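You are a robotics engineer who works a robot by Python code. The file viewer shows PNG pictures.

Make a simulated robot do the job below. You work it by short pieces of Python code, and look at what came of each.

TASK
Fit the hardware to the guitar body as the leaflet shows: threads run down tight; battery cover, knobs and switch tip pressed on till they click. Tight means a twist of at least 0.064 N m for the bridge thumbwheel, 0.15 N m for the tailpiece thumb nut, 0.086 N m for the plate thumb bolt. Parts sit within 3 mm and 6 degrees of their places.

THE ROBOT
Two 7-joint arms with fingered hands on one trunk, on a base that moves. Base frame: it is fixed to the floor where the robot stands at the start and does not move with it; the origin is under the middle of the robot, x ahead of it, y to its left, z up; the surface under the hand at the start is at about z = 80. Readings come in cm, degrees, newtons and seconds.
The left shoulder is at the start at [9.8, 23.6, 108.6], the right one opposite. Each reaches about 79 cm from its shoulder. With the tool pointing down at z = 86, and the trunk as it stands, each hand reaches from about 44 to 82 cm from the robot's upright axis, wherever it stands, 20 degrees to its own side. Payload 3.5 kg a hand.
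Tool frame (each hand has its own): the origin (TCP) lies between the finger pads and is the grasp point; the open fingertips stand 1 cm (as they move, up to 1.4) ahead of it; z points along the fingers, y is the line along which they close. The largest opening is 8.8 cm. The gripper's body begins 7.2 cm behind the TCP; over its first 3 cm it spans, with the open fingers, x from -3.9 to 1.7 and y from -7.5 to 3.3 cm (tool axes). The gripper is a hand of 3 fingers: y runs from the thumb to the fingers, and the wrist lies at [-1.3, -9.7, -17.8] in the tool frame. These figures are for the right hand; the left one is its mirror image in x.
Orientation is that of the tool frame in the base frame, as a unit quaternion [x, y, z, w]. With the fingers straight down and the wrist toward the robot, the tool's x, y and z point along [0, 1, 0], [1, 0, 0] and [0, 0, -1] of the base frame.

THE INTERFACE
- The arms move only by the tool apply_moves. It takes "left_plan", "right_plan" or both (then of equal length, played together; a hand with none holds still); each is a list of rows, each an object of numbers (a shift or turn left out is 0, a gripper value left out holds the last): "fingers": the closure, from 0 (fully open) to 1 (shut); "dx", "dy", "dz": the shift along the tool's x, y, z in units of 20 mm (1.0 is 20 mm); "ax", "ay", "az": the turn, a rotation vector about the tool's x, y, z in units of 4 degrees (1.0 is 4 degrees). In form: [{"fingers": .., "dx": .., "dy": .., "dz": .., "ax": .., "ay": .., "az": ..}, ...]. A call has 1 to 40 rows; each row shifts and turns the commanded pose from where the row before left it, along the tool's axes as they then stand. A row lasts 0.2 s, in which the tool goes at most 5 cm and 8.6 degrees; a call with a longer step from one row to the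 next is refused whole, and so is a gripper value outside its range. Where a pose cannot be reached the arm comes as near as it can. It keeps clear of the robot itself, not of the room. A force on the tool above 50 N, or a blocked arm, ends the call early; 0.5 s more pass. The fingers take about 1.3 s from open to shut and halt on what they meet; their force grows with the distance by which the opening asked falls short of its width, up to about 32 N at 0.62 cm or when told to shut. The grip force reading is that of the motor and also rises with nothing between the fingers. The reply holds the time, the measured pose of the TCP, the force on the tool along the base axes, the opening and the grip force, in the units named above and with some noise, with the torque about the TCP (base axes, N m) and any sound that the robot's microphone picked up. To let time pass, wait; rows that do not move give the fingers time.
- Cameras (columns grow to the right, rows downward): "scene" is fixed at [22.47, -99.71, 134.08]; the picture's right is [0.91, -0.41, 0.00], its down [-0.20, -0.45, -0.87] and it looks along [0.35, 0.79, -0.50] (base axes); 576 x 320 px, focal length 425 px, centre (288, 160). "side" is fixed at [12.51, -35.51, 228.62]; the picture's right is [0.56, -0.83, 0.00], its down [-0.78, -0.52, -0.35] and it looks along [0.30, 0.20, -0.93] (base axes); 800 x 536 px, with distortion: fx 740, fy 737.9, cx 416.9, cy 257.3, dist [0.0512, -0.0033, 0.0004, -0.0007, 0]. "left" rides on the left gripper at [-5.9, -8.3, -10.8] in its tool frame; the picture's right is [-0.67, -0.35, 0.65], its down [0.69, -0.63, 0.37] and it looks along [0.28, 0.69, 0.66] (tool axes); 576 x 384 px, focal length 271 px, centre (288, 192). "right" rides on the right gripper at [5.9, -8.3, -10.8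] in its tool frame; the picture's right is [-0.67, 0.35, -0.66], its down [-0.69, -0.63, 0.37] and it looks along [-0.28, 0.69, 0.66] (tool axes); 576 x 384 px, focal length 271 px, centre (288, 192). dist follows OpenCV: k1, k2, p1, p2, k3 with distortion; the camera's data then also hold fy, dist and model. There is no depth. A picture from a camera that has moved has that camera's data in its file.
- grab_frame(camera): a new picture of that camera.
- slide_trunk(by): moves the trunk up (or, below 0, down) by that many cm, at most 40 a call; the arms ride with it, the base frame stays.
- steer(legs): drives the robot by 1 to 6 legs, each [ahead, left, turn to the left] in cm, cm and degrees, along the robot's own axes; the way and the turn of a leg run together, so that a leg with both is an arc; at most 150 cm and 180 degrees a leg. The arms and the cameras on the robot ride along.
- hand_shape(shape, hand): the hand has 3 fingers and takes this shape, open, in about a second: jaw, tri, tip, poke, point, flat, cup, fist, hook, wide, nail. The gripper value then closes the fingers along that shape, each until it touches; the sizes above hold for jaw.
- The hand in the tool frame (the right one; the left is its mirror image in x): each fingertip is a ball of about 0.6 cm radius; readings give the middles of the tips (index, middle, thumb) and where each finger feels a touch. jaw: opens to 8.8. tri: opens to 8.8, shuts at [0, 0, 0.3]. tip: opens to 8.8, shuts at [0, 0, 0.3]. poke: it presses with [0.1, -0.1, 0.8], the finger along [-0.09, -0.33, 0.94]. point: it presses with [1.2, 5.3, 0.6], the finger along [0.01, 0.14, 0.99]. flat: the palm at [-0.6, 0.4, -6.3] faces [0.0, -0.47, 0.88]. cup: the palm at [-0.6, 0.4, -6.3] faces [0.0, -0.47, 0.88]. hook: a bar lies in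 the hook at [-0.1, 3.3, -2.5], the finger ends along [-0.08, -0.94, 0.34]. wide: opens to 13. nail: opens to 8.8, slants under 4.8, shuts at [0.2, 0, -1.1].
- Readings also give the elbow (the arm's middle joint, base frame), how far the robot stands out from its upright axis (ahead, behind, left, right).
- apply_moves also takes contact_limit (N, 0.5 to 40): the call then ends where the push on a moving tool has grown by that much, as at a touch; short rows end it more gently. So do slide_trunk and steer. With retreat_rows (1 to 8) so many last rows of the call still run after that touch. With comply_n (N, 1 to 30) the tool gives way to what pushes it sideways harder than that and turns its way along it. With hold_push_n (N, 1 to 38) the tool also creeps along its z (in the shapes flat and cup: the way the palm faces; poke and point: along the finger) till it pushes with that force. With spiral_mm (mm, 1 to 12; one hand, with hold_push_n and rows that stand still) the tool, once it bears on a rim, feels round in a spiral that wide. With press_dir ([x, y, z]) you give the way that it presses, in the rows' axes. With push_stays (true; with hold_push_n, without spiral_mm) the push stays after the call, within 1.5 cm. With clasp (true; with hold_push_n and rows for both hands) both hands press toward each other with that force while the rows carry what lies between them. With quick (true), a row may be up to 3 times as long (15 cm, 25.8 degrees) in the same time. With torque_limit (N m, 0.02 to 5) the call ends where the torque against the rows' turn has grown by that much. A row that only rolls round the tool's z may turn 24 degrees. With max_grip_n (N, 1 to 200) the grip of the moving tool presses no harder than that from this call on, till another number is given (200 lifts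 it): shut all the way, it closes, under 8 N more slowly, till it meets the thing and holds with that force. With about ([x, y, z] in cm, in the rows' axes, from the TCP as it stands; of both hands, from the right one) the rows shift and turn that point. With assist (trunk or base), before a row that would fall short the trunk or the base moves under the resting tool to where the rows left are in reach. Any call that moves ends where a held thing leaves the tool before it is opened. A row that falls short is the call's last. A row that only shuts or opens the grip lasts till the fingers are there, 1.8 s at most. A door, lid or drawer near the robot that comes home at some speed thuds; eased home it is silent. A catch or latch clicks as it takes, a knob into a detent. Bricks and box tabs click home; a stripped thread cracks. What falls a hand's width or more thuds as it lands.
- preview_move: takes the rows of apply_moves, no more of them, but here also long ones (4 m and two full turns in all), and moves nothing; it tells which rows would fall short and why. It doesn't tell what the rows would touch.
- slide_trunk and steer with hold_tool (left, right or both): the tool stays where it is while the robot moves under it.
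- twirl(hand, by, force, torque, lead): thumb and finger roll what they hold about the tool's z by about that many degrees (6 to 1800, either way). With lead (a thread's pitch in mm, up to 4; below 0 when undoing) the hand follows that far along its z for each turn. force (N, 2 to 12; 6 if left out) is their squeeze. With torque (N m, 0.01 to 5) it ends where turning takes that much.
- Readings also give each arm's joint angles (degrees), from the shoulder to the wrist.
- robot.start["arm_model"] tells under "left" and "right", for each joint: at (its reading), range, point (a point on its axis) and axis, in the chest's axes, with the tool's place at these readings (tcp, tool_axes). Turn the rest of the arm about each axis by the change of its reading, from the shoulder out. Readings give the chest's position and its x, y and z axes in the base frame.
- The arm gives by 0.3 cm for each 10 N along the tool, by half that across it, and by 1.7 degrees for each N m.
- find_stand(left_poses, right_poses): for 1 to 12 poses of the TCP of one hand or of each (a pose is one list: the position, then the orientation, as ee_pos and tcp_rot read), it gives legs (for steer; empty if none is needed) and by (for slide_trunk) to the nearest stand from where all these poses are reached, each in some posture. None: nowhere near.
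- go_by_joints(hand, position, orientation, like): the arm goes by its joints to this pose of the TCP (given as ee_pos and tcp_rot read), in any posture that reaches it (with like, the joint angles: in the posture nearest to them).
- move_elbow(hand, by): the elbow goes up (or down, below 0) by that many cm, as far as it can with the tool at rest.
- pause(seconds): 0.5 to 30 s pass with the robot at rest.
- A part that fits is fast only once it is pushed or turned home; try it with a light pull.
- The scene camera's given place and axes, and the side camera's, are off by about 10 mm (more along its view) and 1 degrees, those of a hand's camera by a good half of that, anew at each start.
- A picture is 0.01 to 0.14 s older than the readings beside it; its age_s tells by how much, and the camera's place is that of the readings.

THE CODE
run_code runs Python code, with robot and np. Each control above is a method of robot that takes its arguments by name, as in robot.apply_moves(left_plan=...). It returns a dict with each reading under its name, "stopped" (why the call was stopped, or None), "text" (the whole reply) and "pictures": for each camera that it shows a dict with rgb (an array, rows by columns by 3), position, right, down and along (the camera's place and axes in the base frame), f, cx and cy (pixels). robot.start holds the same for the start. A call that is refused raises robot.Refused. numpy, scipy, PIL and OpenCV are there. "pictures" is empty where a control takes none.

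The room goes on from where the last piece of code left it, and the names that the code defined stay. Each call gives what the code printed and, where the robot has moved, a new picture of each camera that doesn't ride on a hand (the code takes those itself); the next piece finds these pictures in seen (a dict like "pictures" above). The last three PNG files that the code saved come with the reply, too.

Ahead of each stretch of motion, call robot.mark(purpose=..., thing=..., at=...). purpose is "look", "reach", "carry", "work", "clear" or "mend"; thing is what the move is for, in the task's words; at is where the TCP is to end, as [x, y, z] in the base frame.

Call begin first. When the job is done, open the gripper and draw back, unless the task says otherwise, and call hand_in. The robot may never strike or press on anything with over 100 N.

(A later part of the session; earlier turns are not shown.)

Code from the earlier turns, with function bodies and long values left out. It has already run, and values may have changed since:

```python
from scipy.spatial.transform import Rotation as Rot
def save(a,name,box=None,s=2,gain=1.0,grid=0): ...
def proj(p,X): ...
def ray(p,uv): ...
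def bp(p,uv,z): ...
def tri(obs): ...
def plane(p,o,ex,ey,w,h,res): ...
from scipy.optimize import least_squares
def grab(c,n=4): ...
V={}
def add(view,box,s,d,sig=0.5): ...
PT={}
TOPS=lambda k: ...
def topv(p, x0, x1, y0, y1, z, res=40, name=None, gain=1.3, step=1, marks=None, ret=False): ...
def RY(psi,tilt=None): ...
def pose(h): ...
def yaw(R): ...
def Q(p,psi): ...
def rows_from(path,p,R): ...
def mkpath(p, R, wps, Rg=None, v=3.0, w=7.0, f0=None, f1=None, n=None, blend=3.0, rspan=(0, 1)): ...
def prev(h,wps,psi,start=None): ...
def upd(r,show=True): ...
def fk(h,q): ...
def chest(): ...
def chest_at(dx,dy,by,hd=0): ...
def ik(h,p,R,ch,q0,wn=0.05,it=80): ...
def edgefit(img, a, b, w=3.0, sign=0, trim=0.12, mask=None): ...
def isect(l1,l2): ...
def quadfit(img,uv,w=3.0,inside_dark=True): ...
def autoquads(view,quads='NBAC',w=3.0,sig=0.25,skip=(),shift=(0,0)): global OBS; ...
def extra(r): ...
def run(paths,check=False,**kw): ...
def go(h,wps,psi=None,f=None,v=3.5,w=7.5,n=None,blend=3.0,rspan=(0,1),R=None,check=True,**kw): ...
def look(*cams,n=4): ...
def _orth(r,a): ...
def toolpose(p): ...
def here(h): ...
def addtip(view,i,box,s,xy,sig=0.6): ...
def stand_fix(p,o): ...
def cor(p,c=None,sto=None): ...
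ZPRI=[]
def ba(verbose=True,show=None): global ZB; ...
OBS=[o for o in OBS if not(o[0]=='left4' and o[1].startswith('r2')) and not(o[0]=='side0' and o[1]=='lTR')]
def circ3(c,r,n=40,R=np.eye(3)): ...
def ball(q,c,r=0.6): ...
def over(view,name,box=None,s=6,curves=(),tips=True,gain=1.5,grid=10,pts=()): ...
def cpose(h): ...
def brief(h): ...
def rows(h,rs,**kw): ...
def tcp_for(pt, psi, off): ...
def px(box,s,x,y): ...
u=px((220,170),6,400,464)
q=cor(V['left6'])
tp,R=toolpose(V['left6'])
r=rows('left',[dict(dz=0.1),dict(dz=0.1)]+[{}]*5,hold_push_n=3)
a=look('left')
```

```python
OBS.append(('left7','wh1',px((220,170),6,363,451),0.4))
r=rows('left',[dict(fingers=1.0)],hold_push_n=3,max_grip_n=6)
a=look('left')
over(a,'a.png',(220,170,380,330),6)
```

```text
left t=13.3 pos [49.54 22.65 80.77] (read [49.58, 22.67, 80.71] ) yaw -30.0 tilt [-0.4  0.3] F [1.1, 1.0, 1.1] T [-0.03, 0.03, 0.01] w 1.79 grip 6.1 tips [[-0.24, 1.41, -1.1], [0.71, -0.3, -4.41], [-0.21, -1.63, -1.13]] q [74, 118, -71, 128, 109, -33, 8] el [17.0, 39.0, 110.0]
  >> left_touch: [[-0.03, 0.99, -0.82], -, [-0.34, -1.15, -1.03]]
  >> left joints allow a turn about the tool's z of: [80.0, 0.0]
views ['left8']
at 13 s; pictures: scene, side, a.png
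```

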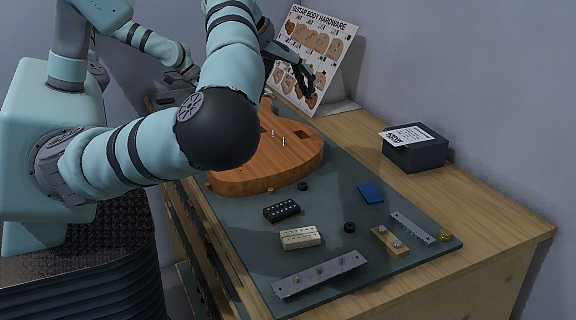

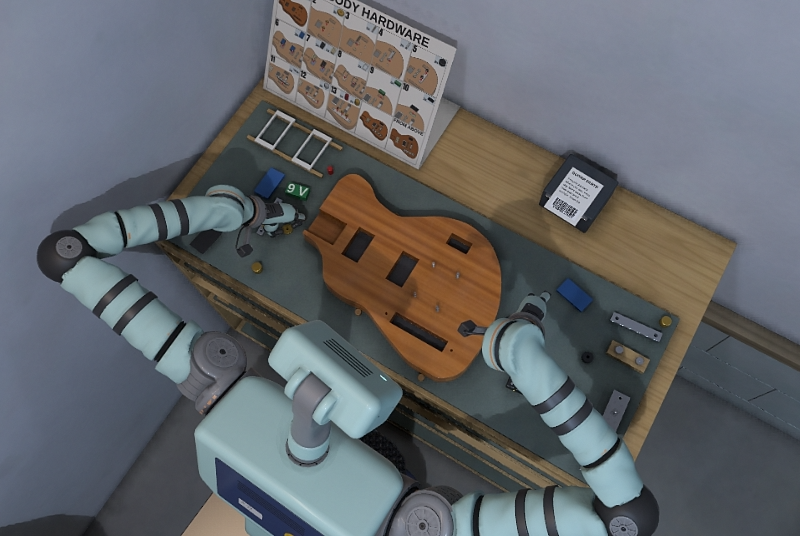

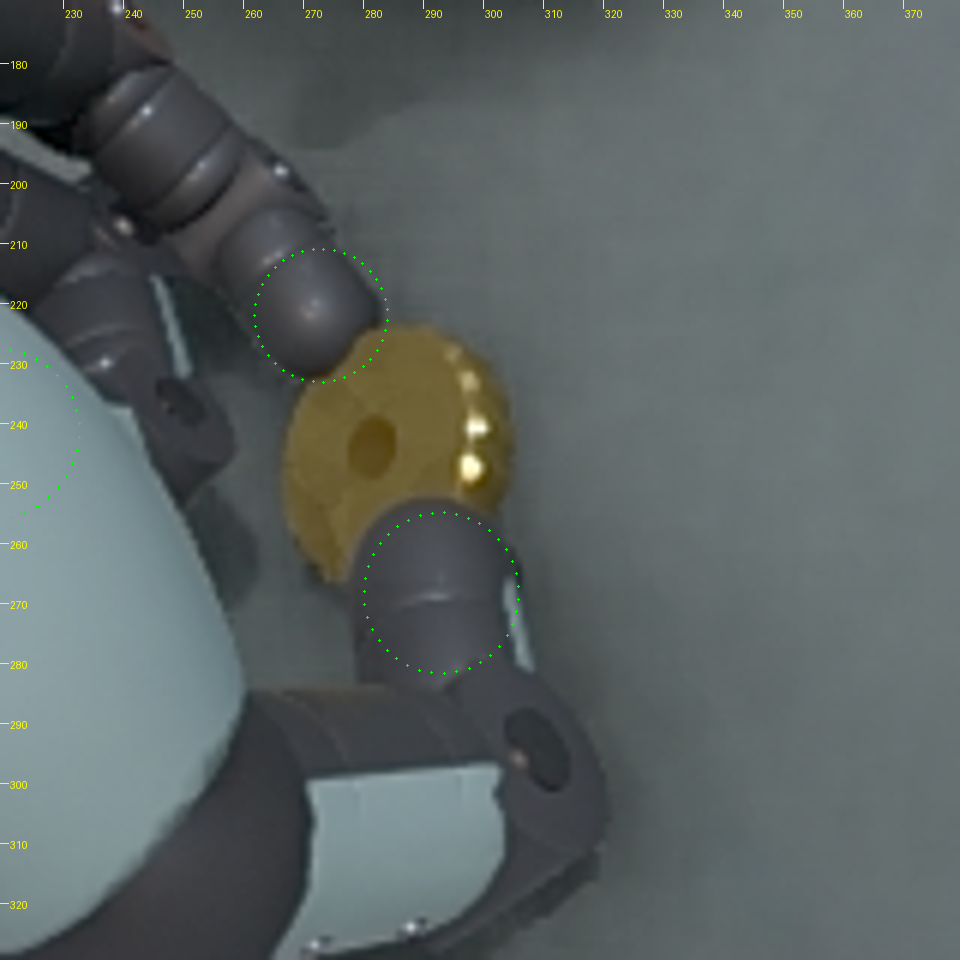

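```python
add('left5',(0,0),2.5,dict(Pfr=(646,113),Pnr=(802,46),Pfl=(544,343),Pnl=(681,343),brn=(761,930),Nfl=(663,43)),0.7)
ZPRI[:]=[lambda X,zb:(X('wh1')[2]-81.8)/0.07, lambda X,zb:(zb-85.45)/0.1]
ba(False,['wh1','wh2','bft','bnt','brn','Nfl','nut1'])
def lift_carry(h,wps,psi,nslow=3,step=0.8,f=None,v=3.8,w=7.5,blend=4.0,rspan=(0.05,0.95),**kw):
    p,R=cpose(h); path=[(p+[0,0,step*(i+1)],R,None) for i in range(nslow)]
    p1=path[-1][0]
    wps=[np.array([p1[0],p1[1],wps[0]])]+[np.array(x,float) for x in wps[1:]]
    path+=mkpath(p1,R,wps,RY(psi) if np.isscalar(psi) else psi,v,w,f1=f,blend=blend,rspan=rspan)
    return run({h:path},True,**kw)
t=tcp_for(PT['bft'],-30,[-0.1,0,0])
robot.mark(purpose='carry',thing='bridge thumbwheel',at=[float(t[0]),float(t[1]),87.0])
lift_carry('left',[92,(t[0],t[1]+2,92),(t[0],t[1],89.3)],-30)
a,b=look('left','right')
over(a,'a.png',(240,180,400,330),8,pts=[PT['bft'],PT['bfb']])
over(a,'b.png',None,2.5,grid=20,pts=[PT[k] for k in('bft','bfb','bnt','bnb','tft','tfb','tnt','tnb','Bfl','Bfr','Bnr','Bnl')])
over(b,'c.png',(0,20,160,160),7,tips=False,pts=[PT['bft'],PT['bfb']])
```

```text
ZB 85.4 +- 0.04 stands {0: array([-0.1 ,  0.09,  0.03])}
scene [ 0.55 -0.77 -0.6  -0.28 -0.59 -0.44] [0.31 0.28 0.28 0.15 0.16 0.15]
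side [-0.06 -0.05  0.22  0.14  0.03  0.28] [0.42 0.47 0.2  0.18 0.16 0.1 ]
left [-0.15 -0.26  0.01  0.48  0.62 -0.04] [0.03 0.03 0.06 0.08 0.11 0.07]
right [ 0.16  0.54  0.81  0.35  0.25 -0.11] [0.06 0.06 0.09 0.15 0.14 0.07]
tips [[-0.8, -1.3], [-0.6, -0.2], [0.1, 1.2], [1.2, -1.0], [0.3, 0.9], [-0.1, -0.5], [0.1, 0.5], [0.3, 0.3]]
left0 rms 0.49 [('lBR', [0.4, -1.9])] [-0.   -0.06 -0.    0.06  0.   -0.02]
left1 rms 0.09 [] [ 0.03 -0.01 -0.02  0.01  0.05  0.  ]
left2 rms 0.55 [('r1nr', [0.2, 1.8])] [ 0.01  0.05 -0.   -0.04  0.01  0.02]
left3 rms 0.58 [('r1fr', [-1.4, -0.1]), ('r1nr', [0.2, -1.4])] [-0.03  0.02  0.02 -0.03 -0.06 -0.  ]
left4 rms 0.45 [] [-0.04 -0.09  0.02  0.03 -0.03 -0.02]
left5 rms 0.62 [] [ 0.04  0.02 -0.01 -0.01  0.02  0.01]
left6 rms 0.39 [] [-0.01  0.01 -0.   -0.01 -0.01  0.  ]
left7 rms 0.23 [] [ 0.01  0.01 -0.   -0.    0.   -0.  ]
right0 rms 0.39 [] [ 0.01 -0.   -0.01  0.04 -0.01 -0.03]
right1 rms 0.22 [] [-0.05 -0.05 -0.02  0.04 -0.1   0.05]
right2 rms 0.41 [] [ 0.02  0.01  0.02 -0.04  0.07  0.  ]
right3 rms 0.32 [] [ 0.    0.02  0.01 -0.03  0.01 -0.01]
scene0 rms 0.36 [] 
side0 rms 0.22 [] 
side2 rms 0.23 [] 
wh1 [49.44 22.62 81.85] [0.05 0.02 0.05]
wh2 [47.94 39.41 81.48] [0.15 0.24 0.36]
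bft [58.28 -8.97 87.42] [0.06 0.04 0.07]
bnt [50.83 -9.41 87.52] [0.07 0.05 0.13]
brn [45.87 26.84 82.13] [0.08 0.07 0.16]
Nfl [57.17  8.87 85.4 ] [0.04 0.03 0.05]
nut1 [ 57.75 -27.94  82.48] [0.1  0.06 0.14]
left t=17.8 pos [58.31 -8.94 89.3 ] (read [58.36, -8.89, 89.14] ) yaw -30.1 tilt [0.2 0.1] F [-0.4, -0.5, -0.5] T [-0.01, -0.01, 0.01] w 1.44 grip 6.4 tips [[-0.19, 1.1, -1.07], [0.72, -0.14, -4.98], [-0.25, -1.59, -1.09]] q [103, 57, -63, 114, 94, -88, 79] el [43.0, 25.0, 104.0]
  >> left_touch: [[-0.08, 0.88, -0.85], -, [0.09, -1.17, -0.53]]
  >> left joints allow a turn about the tool's z of: [110.0, -110.0]
views ['left9', 'right9']
at 18 s; pictures: scene, side, a.png, b.png, c.png
```

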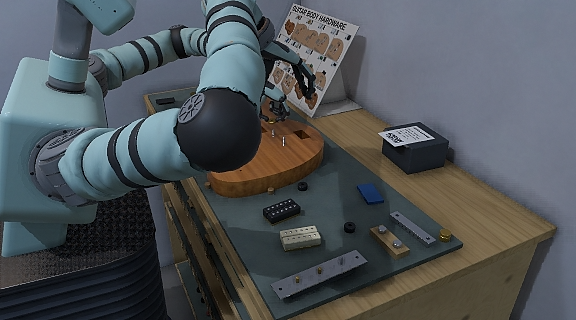

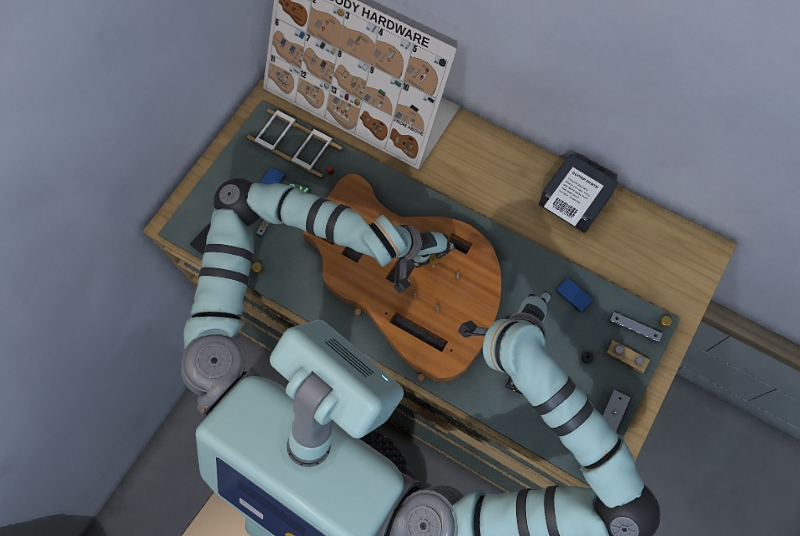

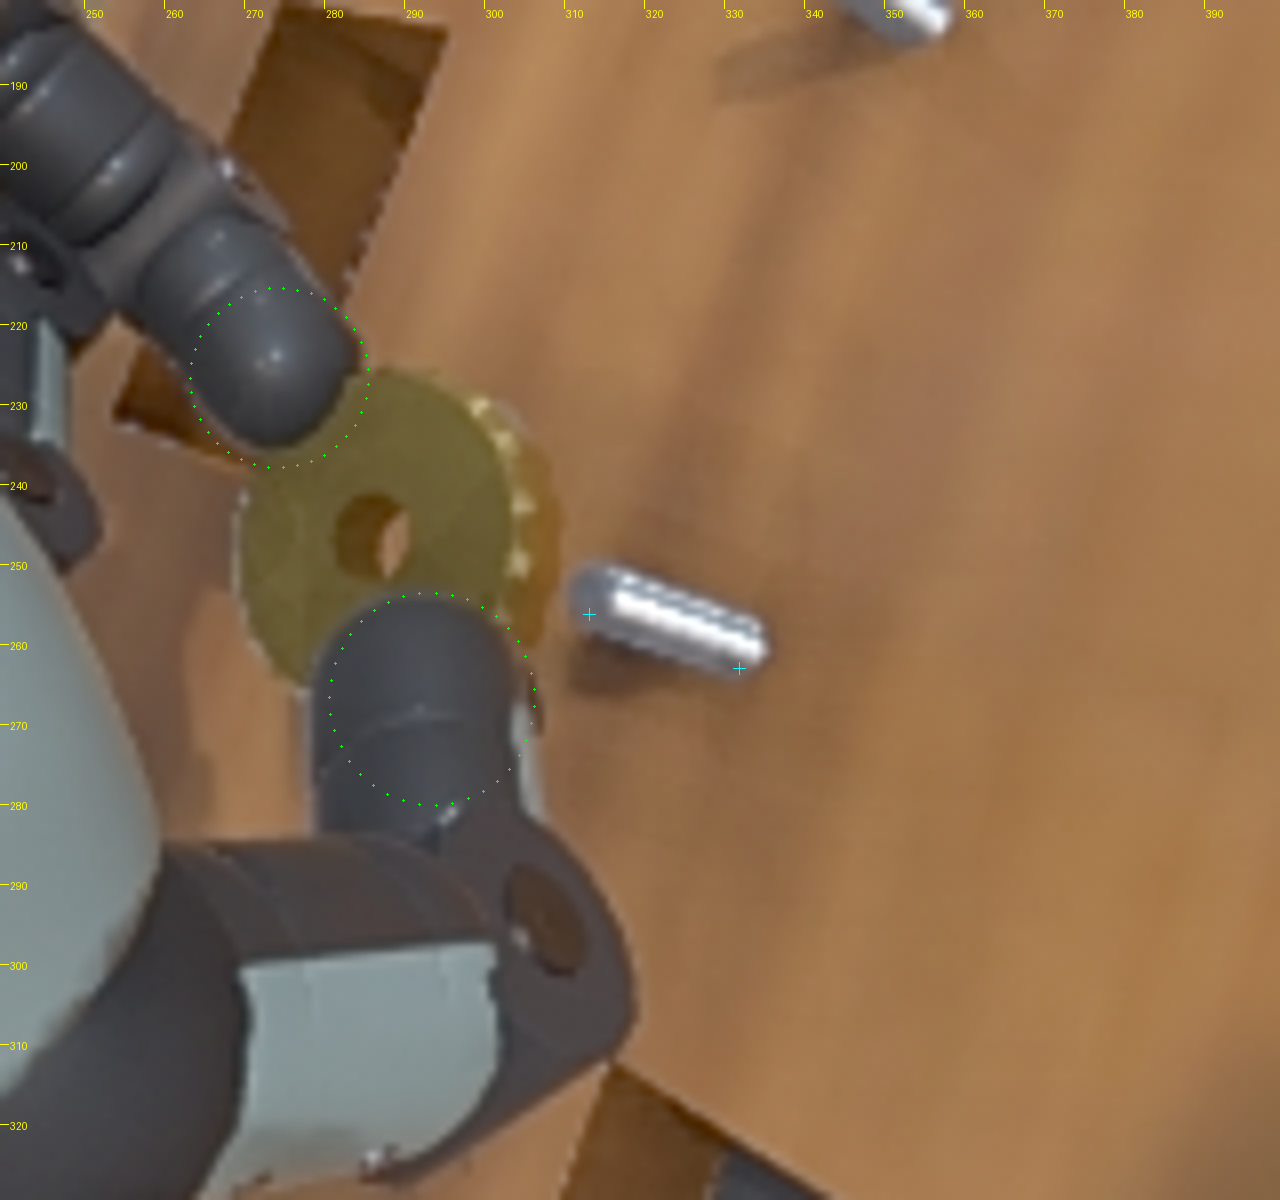

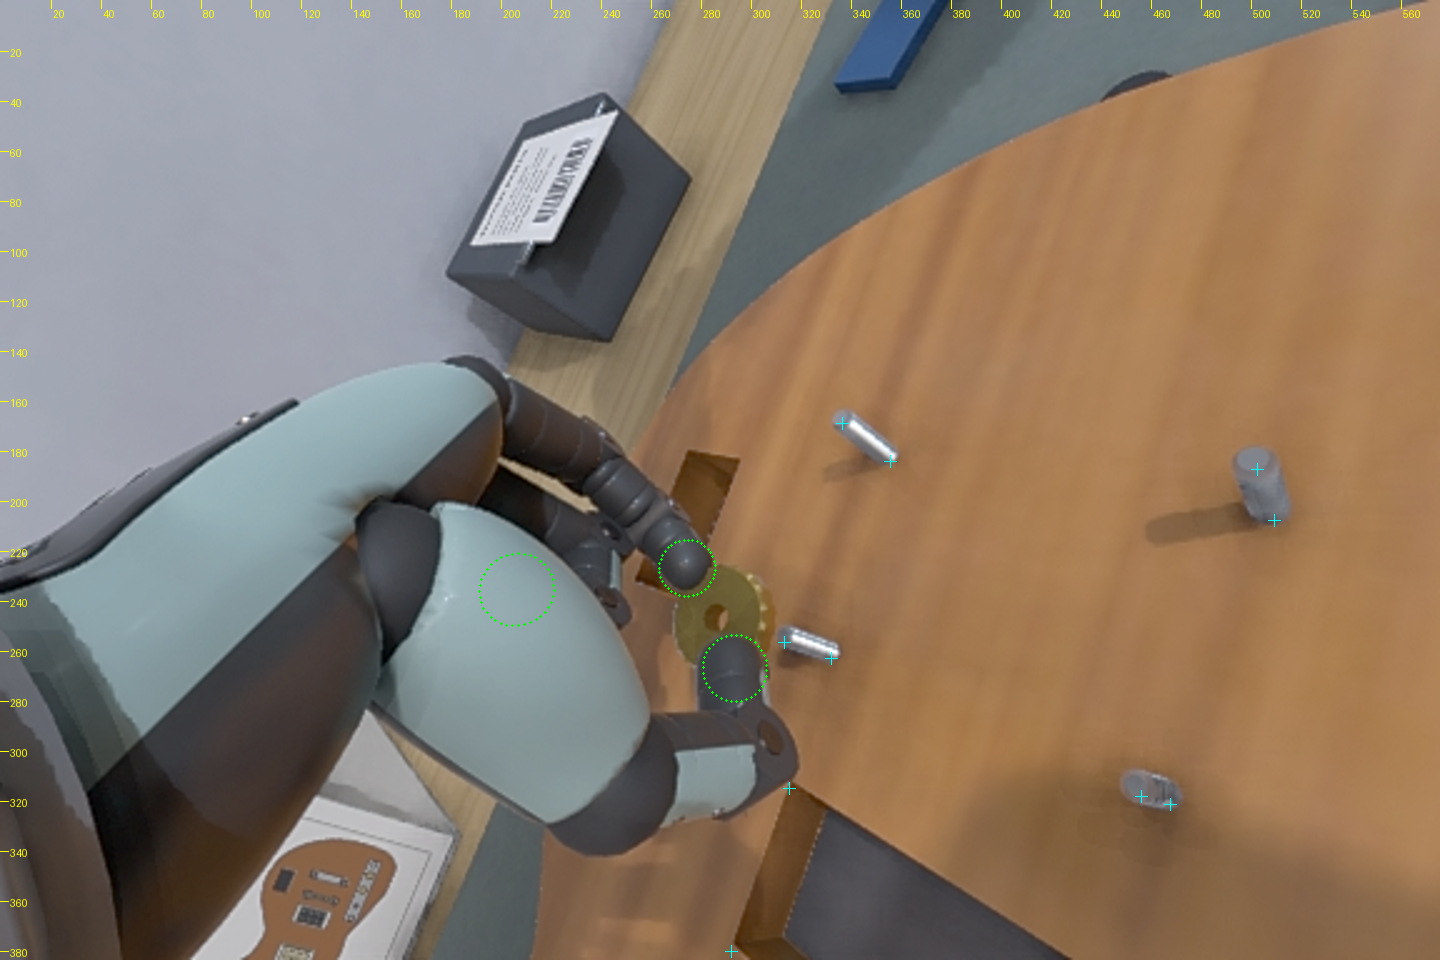

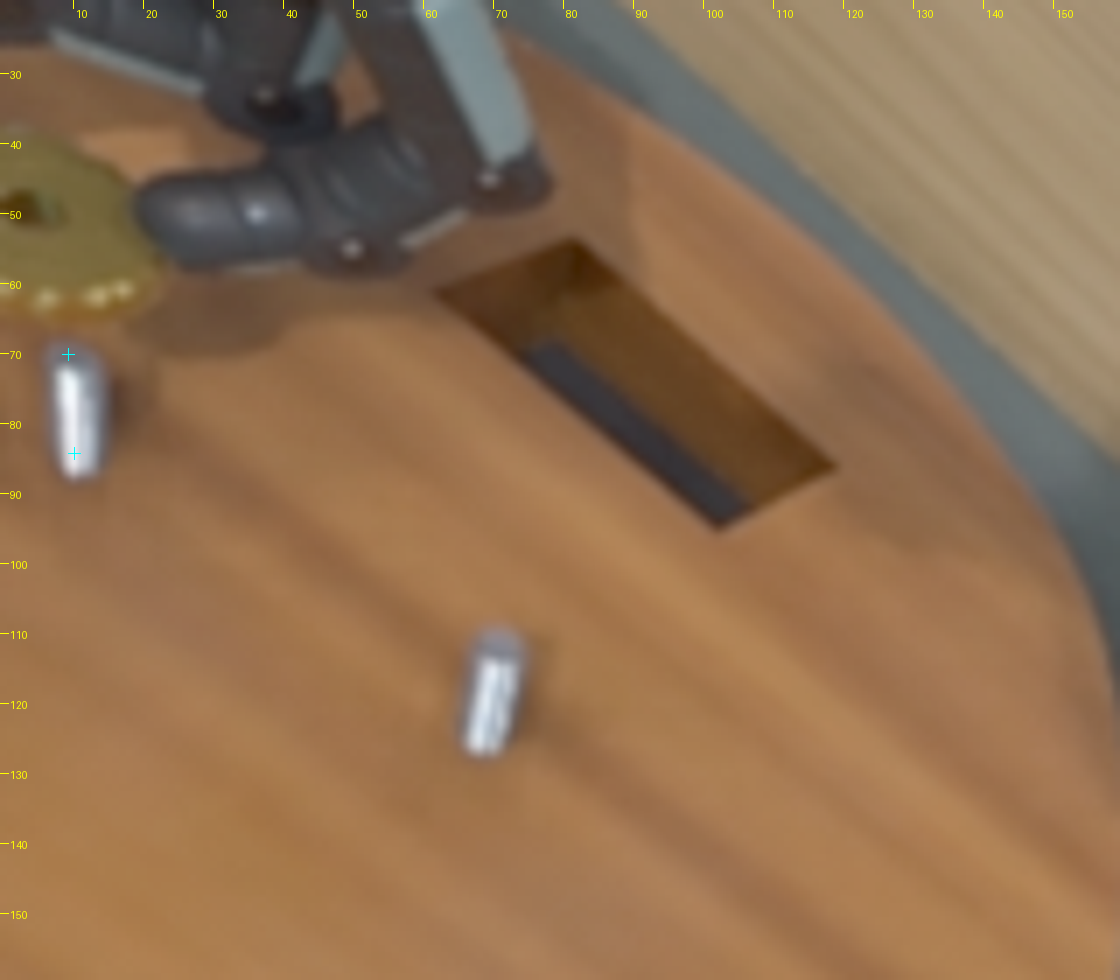

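```python
over('left9','a.png',(262,215,320,278),18,tips=False,grid=5)
over('left8','b.png',(262,215,320,278),18,tips=False,grid=5)
V['scene9']=grab('scene',8)
save(V['scene9'],'c.png',(250,95,300,150),18,1.5,5)
```

```text
at 18 s; pictures: a.png, b.png, c.png
```

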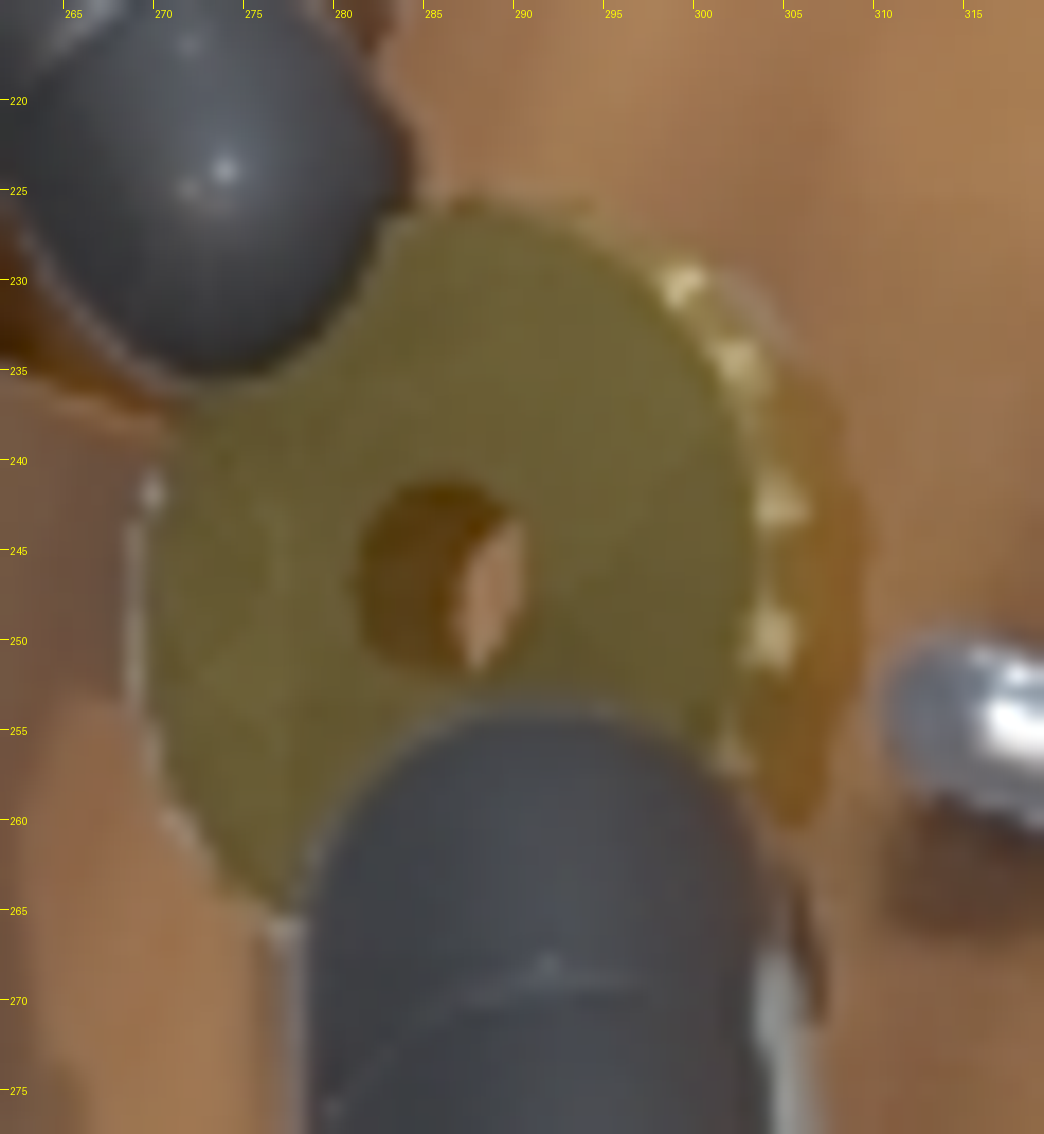

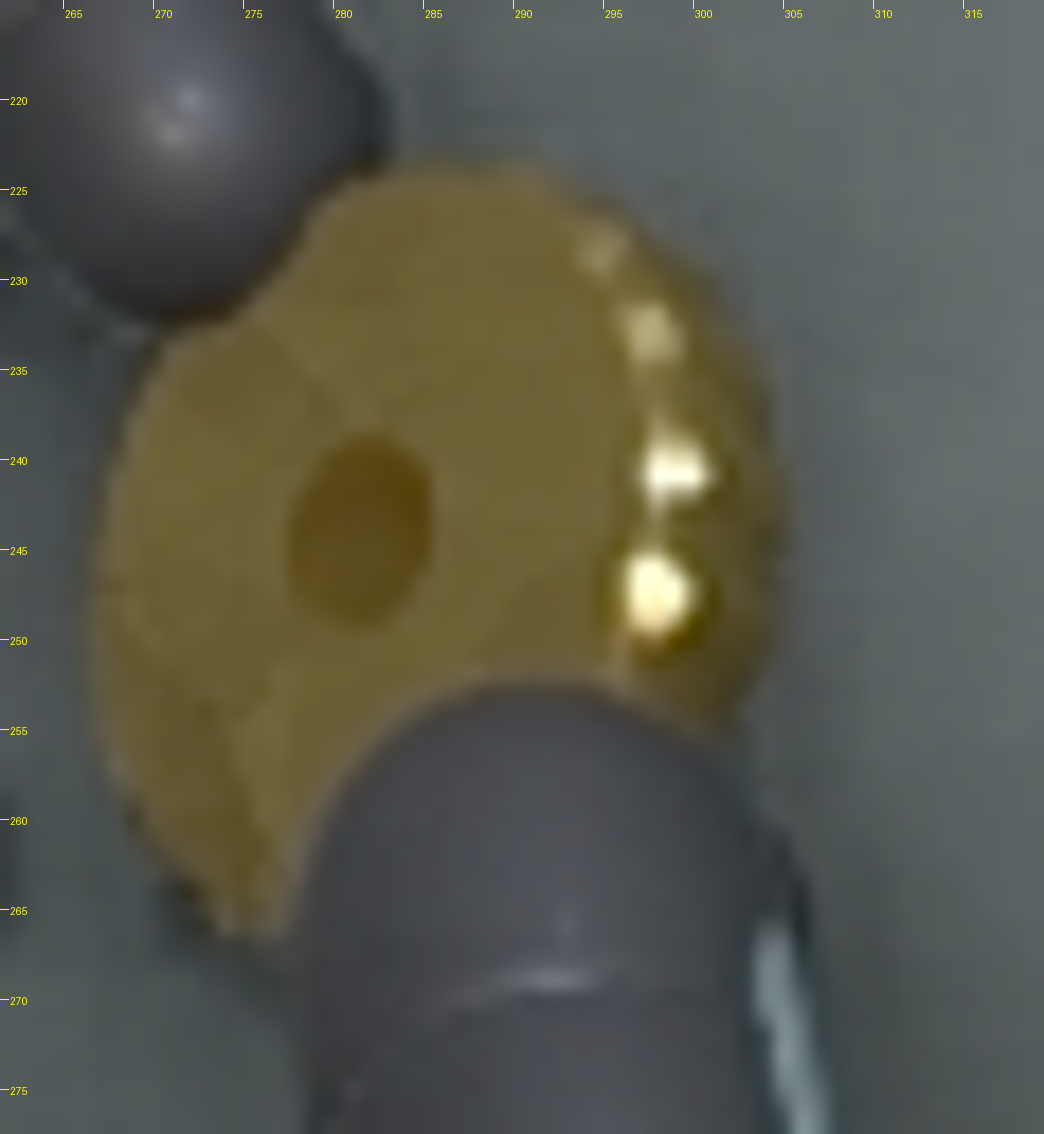

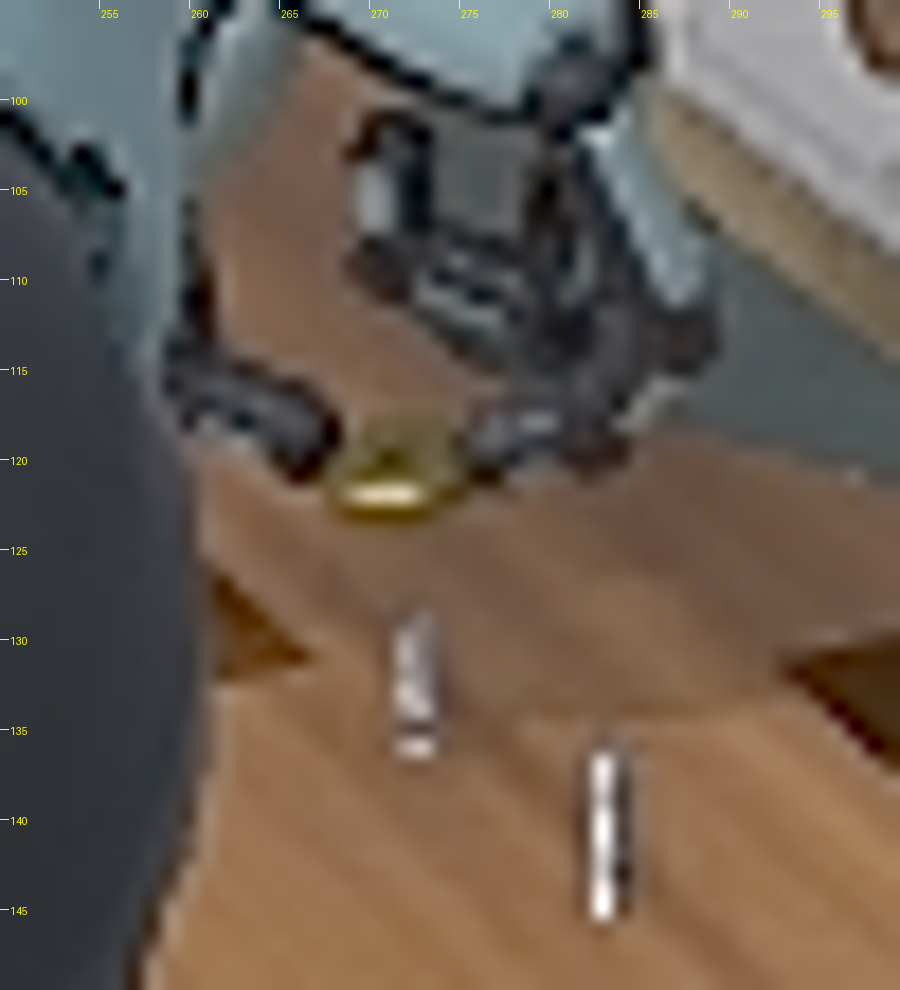

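```python
def toolcam(view):
    p=V[view]; q=cor(p,None,{}); tp,R=toolpose(p); o=dict(q)
    o['position']=R.T@(q['position']-tp)
    for k in('right','down','along'): o[k]=R.T@q[k]
    return o
def fitcirc(cam,sets,x0,prior):
    # sets: list of (pixels, radius index or value, depth along axis); x: centre(3), tilt(2), extra
    def f(x):
        R=Rot.from_rotvec(np.radians([x[3],x[4],0])).as_matrix(); res=[]
        for pts,rad,dep in sets:
            rad=rad(x) if callable(rad) else rad; dep=dep(x) if callable(dep) else dep
            c=x[:3]+R[:,2]*dep
            for u in pts:
                d=ray(cam,u); t=(c-cam['position'])@R[:,2]/(d@R[:,2]); res.append((np.linalg.norm(cam['position']+t*d-c)-rad)/0.025)
        return np.r_[res,prior(x)]
    s=least_squares(f,x0); sd=np.sqrt(np.diag(np.linalg.inv(s.jac.T@s.jac)))
    print(s.x,sd,'rms',np.sqrt((s.fun**2).mean()).round(2)); return s.x
B=(262,215); L=lambda pts:[px(B,18,*p) for p in pts]
rim8=L([(360,182),(440,172),(520,190),(590,260),(630,360),(640,460),(630,570),(610,670),(165,350),(120,450),(97,580),(98,700),(130,810),(190,900)])
hole8=L([(375,435),(320,465),(290,540),(305,605),(355,630),(405,595),(432,525),(420,460)])
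bot8=L([(700,290),(765,390),(787,500),(775,630),(740,725)])
x8=fitcirc(toolcam('left8'),[(rim8,lambda x:x[5],0),(hole8,lambda x:x[6],0),(bot8,1.1,lambda x:x[7])],[0,0,-1,0,0,1.05,0.25,0.5],lambda x:[(x[2]+1.03)/0.05])
rim9=L([(420,212),(480,205),(560,225),(630,268),(690,330),(735,410),(757,500),(755,590),(738,680),(715,745),(178,420),(150,500),(140,600),(148,720),(180,810),(230,880),(280,915)])
hole9=L([(440,481),(390,500),(360,560),(365,630),(410,672),(470,672),(510,630),(527,560),(505,505)])
bot9=L([(800,340),(850,430),(872,540),(860,670),(835,770)]); bh9=L([(510,520),(475,560),(462,620),(475,668)])
x9=fitcirc(toolcam('left9'),[(rim9,x8[5],0),(hole9,x8[6],0),(bot9,1.1,x8[7]),(bh9,x8[6],x8[7])],[0,0,-1,0,0],lambda x:[(x[0]+0.15)/0.1,(x[1]+0.15)/0.1])
add('left9',(240,180),8,dict(bft=(597,594),bfb=(738,648),Afr=(282,8),Anr=(448,32),Afl=(112,416),Bfr=(615,1060)),0.5)
add('left9',(0,0),2.5,dict(tft=(843,418),tfb=(889,456),tnt=(1255,461),tnb=(1271,506),bnt=(1138,787),bnb=(1163,793),Bfl=(733,945)),0.8)
add('right9',(0,20),7,dict(bft=(73,360),bfb=(81,460),tft=(500,645),tfb=(485,738),Anl=(432,292),Afl=(575,236),Afr=(838,466),Anr=(720,532)),0.5)
ba(False,['bft','bnt','tft','tnt','bfb'])
tp,R=toolpose(V['left9'])
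print(tri([(cor(V['left9']),px(B,18,442,577)),(cor(V['right9']),px((0,20),7,20,207))]),tp+R@x9[:3])
```

```text
[-0.1  -0.06 -1.02  0.27 -2.25  1.08  0.28  0.57] [0.03 0.04 0.05 0.93 1.11 0.01 0.01 0.02] rms 0.6
[-0.11 -0.13 -0.72 -9.88  1.55] [0.03 0.05 0.06 1.02 1.  ] rms 0.59
ZB 85.4 +- 0.04 stands {0: array([-0.1 ,  0.07,  0.03])}
scene [ 0.62 -0.72 -0.7  -0.27 -0.61 -0.47] [0.29 0.28 0.28 0.15 0.15 0.15]
side [ 0.1  -0.1   0.03  0.11 -0.02  0.27] [0.41 0.46 0.19 0.17 0.15 0.08]
left [-0.14 -0.27 -0.05  0.48  0.63 -0.04] [0.03 0.03 0.06 0.07 0.09 0.06]
right [ 0.16  0.55  0.77  0.34  0.32 -0.14] [0.05 0.05 0.08 0.12 0.13 0.06]
tips [[-0.9, -1.2], [-0.8, -0.4], [-0.0, 1.3], [1.2, -0.9], [-0.0, 0.8], [-0.5, -0.6], [0.0, 0.6], [0.0, 0.1]]
left0 rms 0.49 [('lBR', [0.4, -1.9])] [-0.01 -0.06 -0.    0.07 -0.   -0.02]
left1 rms 0.09 [] [ 0.02 -0.01 -0.02  0.02  0.04  0.  ]
left2 rms 0.54 [('r1nr', [0.2, 1.8])] [ 0.02  0.03 -0.   -0.03  0.02  0.02]
left3 rms 0.59 [('r1fr', [-1.4, -0.1]), ('r1nr', [0.1, -1.4])] [-0.02  0.    0.02 -0.02 -0.05 -0.01]
left4 rms 0.47 [] [-0.04 -0.1   0.03  0.03 -0.02 -0.01]
left5 rms 0.63 [] [ 0.05  0.01 -0.01 -0.01  0.02  0.01]
left6 rms 0.33 [] [-0.01  0.01 -0.   -0.01 -0.    0.  ]
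left7 rms 0.28 [] [ 0.01  0.01 -0.   -0.    0.01 -0.  ]
left9 rms 0.67 [('tnb', [0.3, 1.7])] [-0.    0.07 -0.02 -0.02  0.    0.01]
right0 rms 0.42 [] [ 0.01 -0.   -0.01  0.03 -0.01 -0.04]
right1 rms 0.22 [] [-0.05 -0.05 -0.02  0.04 -0.1   0.05]
right2 rms 0.42 [] [ 0.02  0.02  0.03 -0.05  0.09 -0.  ]
right3 rms 0.31 [] [ 0.01  0.03  0.02 -0.05  0.03 -0.02]
right9 rms 0.37 [] [-0.   -0.01 -0.01  0.02 -0.01  0.01]
scene0 rms 0.36 [] 
side0 rms 0.21 [] 
side2 rms 0.25 [] 
bft [58.27 -9.04 87.4 ] [0.05 0.03 0.06]
bnt [50.87 -9.44 87.42] [0.05 0.04 0.12]
tft [ 58.93 -14.44  87.82] [0.05 0.04 0.07]
tnt [ 50.76 -14.89  87.74] [0.05 0.04 0.1 ]
bfb [58.28 -9.04 85.4 ] [0.05 0.03 0.05]
(array([57.81, -9.03, 90.31]), [array([ 0.3, -0. ]), array([ 0. , -0.2])]) [58.14 -8.98 90.01]
at 18 s; pictures: none, as the robot has not moved
```

```python
def held(x): return np.array(x[:3]),Rot.from_rotvec(np.radians([x[3],x[4],0])).as_matrix()
def place_pose(x,target,psi):
    c,Rw=held(x); Rt=RY(psi)@Rw.T
    return np.asarray(target,float)-Rt@c,Rt
t,Rt=place_pose(x9,PT['bft']+[0,0,0.57+0.35],-30)
print(t)
go('left',t,R=Rt,n=4)
a,b=look('left','right')
tp,R=toolpose(V[a]); c=tp+R@x9[:3]; print('wheel',c,PT['bft'])
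over(a,'a.png',(262,205,342,285),14,tips=False,grid=5,pts=[PT['bft'],PT['bfb'],c])
over(b,'b.png',(0,30,70,100),12,tips=False,grid=5,pts=[PT['bft'],PT['bfb'],c])
```

```text
[58.32 -8.96 87.59]
left t=19.0 pos [58.23 -8.84 87.58] (read [58.29, -9.01, 87.54] ) yaw -30.2 tilt [-9.   3.6] F [-0.5, 0.1, 0.3] T [-0.01, 0.02, -0.02] w 1.44 grip 5.5 tips [[-0.19, 1.1, -1.07], [0.72, -0.14, -4.98], [-0.25, -1.59, -1.09]] q [104, 53, -66, 107, 104, -91, 76] el [43.0, 23.0, 104.0]
  >> left_touch: [[-0.24, 0.92, -0.92], -, [-0.01, -1.11, -0.5]]
  >> left joints allow a turn about the tool's z of: [100.0, -100.0]
views ['left10', 'right10']
wheel [58.18 -8.91 88.31] [58.27 -9.04 87.4 ]
at 19 s; pictures: scene, side, a.png, b.png
```

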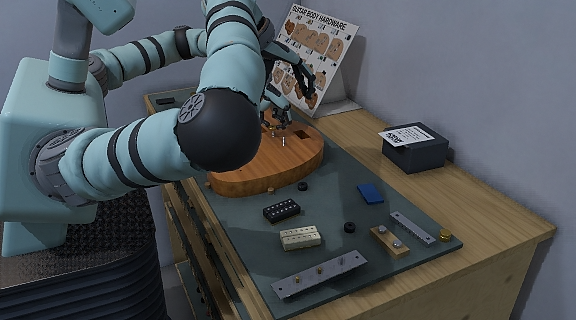

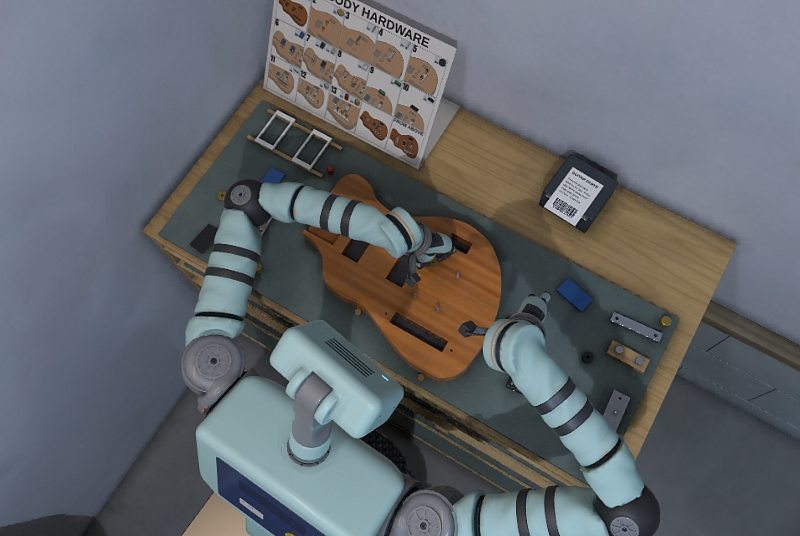

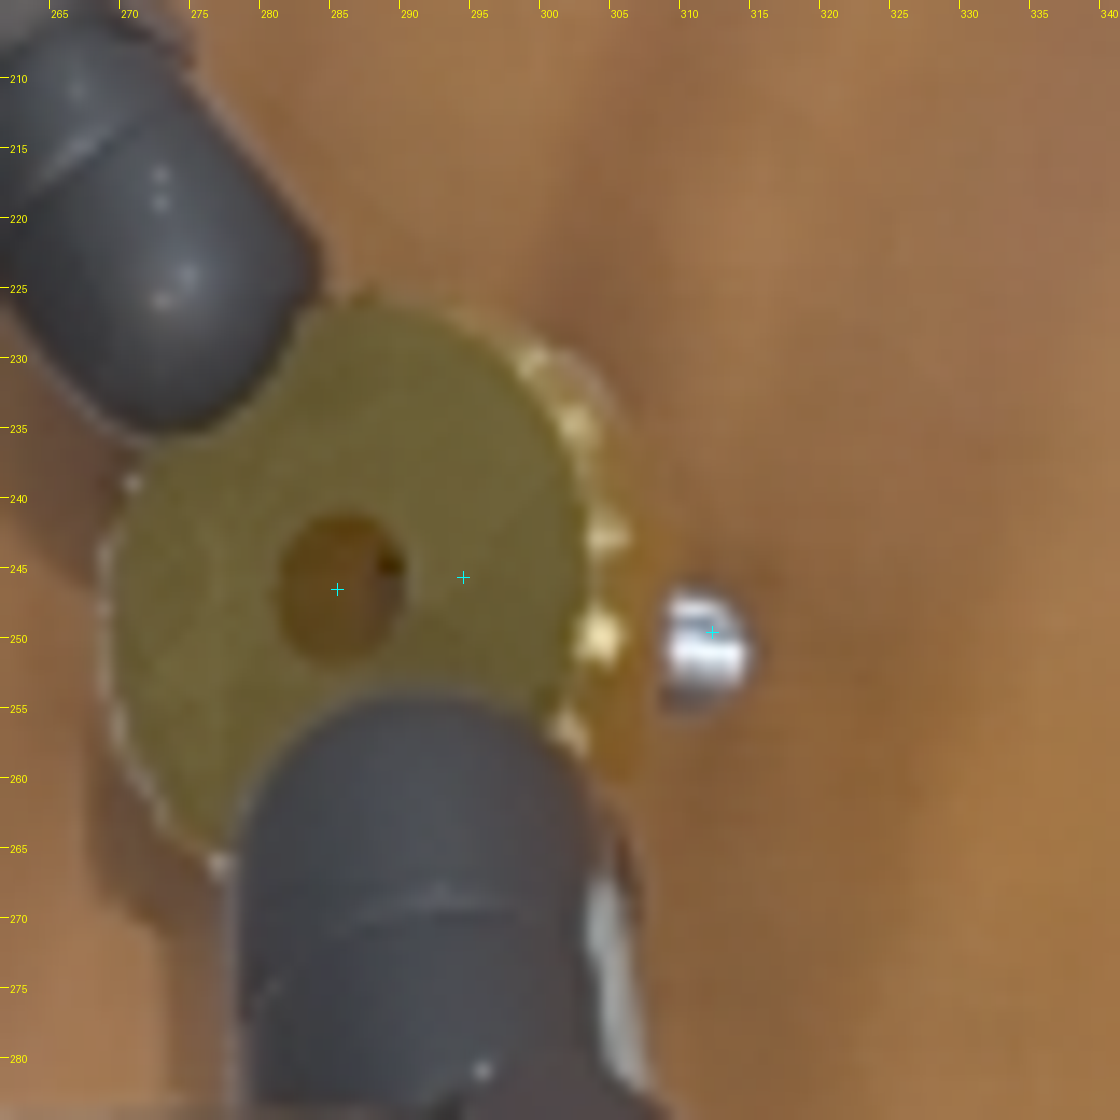

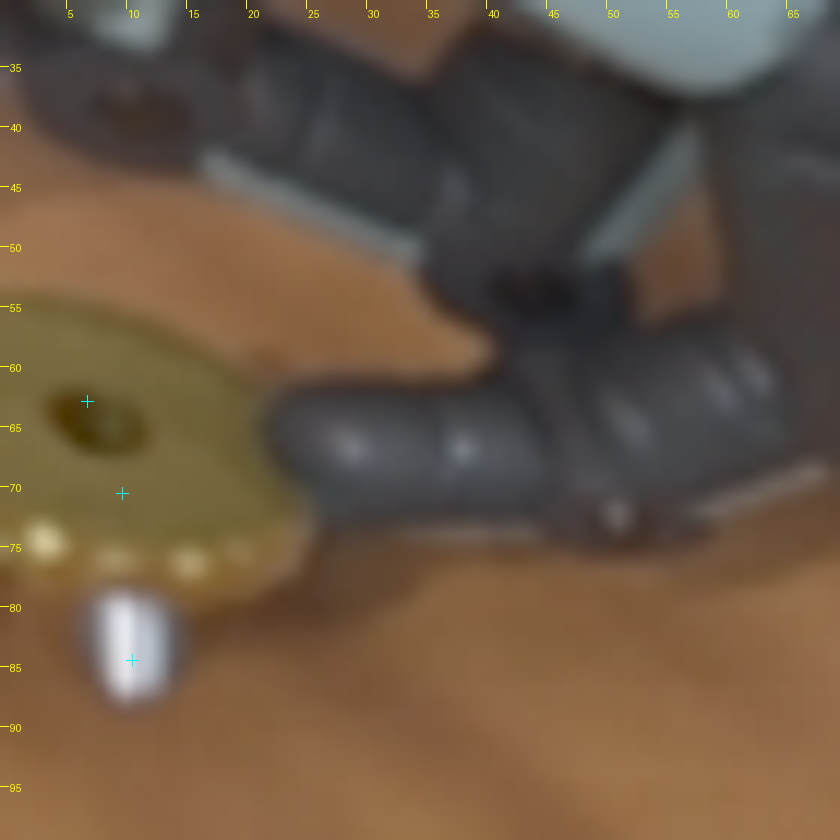

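```python
def rel(obs,ref):
    # obs: list of (view, pixel of the thing, pixel of the reference); returns the thing's place with each view pinned on ref
    o=[]
    for v,u,ur in obs:
        q=cor(V[v]); o.append((q,np.array(u)+proj(q,ref)[0]-np.array(ur)))
    return tri(o),o
(X,e),o=rel([('left10',(285.9,246.6),(311.7,250.8)),('right10',(7.7,64.5),(10.4,85.0))],PT['bfb'])
print(X,e,X-PT['bft'])
for z in(88.2,88.3,88.4): print(z,[bp(q,u,z)-PT['bft'] for q,u in o])
```

```text
[58.2  -8.98 88.23] [array([-0., -0.]), array([-0.,  0.])] [-0.07  0.07  0.82]
88.2 [array([-0.05,  0.07,  0.8 ]), array([-0.05,  0.08,  0.8 ])]
88.3 [array([-0.12,  0.05,  0.9 ]), array([-0.11,  0.02,  0.9 ])]
88.4 [array([-0.19,  0.04,  1.  ]), array([-0.16, -0.04,  1.  ])]
at 19 s; pictures: none, as the robot has not moved
```

```python
def nudge(h,ds,f=None,**kw):
    # ds: list of base-frame shifts, one per row
    p,R=here(h); rs=[]
    for d in ds:
        t=R.T@np.asarray(d,float)/2; r=dict(dx=float(t[0]),dy=float(t[1]),dz=float(t[2]))
        if f is not None: r['fingers']=f
        rs.append(r)
    return rows(h,rs,**kw)
def down(d,step=0.15):
    n=int(np.ceil(abs(d)/step)); return [(0,0,-d/n)]*n
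robot.mark(purpose='carry',thing='bridge thumbwheel',at=[58.3,-9.0,86.2])
r=nudge('left',[(0.07,-0.07,-0.03)]+down(1.35,0.15),contact_limit=2.5)
a,b=look('left','right')
over(a,'a.png',(242,185,362,305),9,tips=False,grid=5,pts=[PT['bft'],PT['bfb']])
over(b,'b.png',(0,30,90,110),10,tips=False,grid=5,pts=[PT['bft'],PT['bfb']])
```

```text
left t=21.5 pos [58.41 -9.07 86.24] (read [58.37, -8.95, 86.32] ) yaw -30.2 tilt [-9.   3.5] F [0.2, 0.0, -1.0] T [-0.01, -0.07, -0.01] w 1.4 grip 6.5 tips [[-0.19, 1.1, -1.07], [0.72, -0.14, -4.98], [-0.25, -1.54, -1.07]] q [103, 53, -66, 107, 102, -90, 76] el [44.0, 23.0, 103.0]
  >> left_touch: [[-0.08, 0.8, -0.91], -, [0.05, -1.17, -0.51]]
  >> left joints allow a turn about the tool's z of: [100.0, -100.0]
views ['left11', 'right11']
at 21 s; pictures: scene, side, a.png, b.png
```

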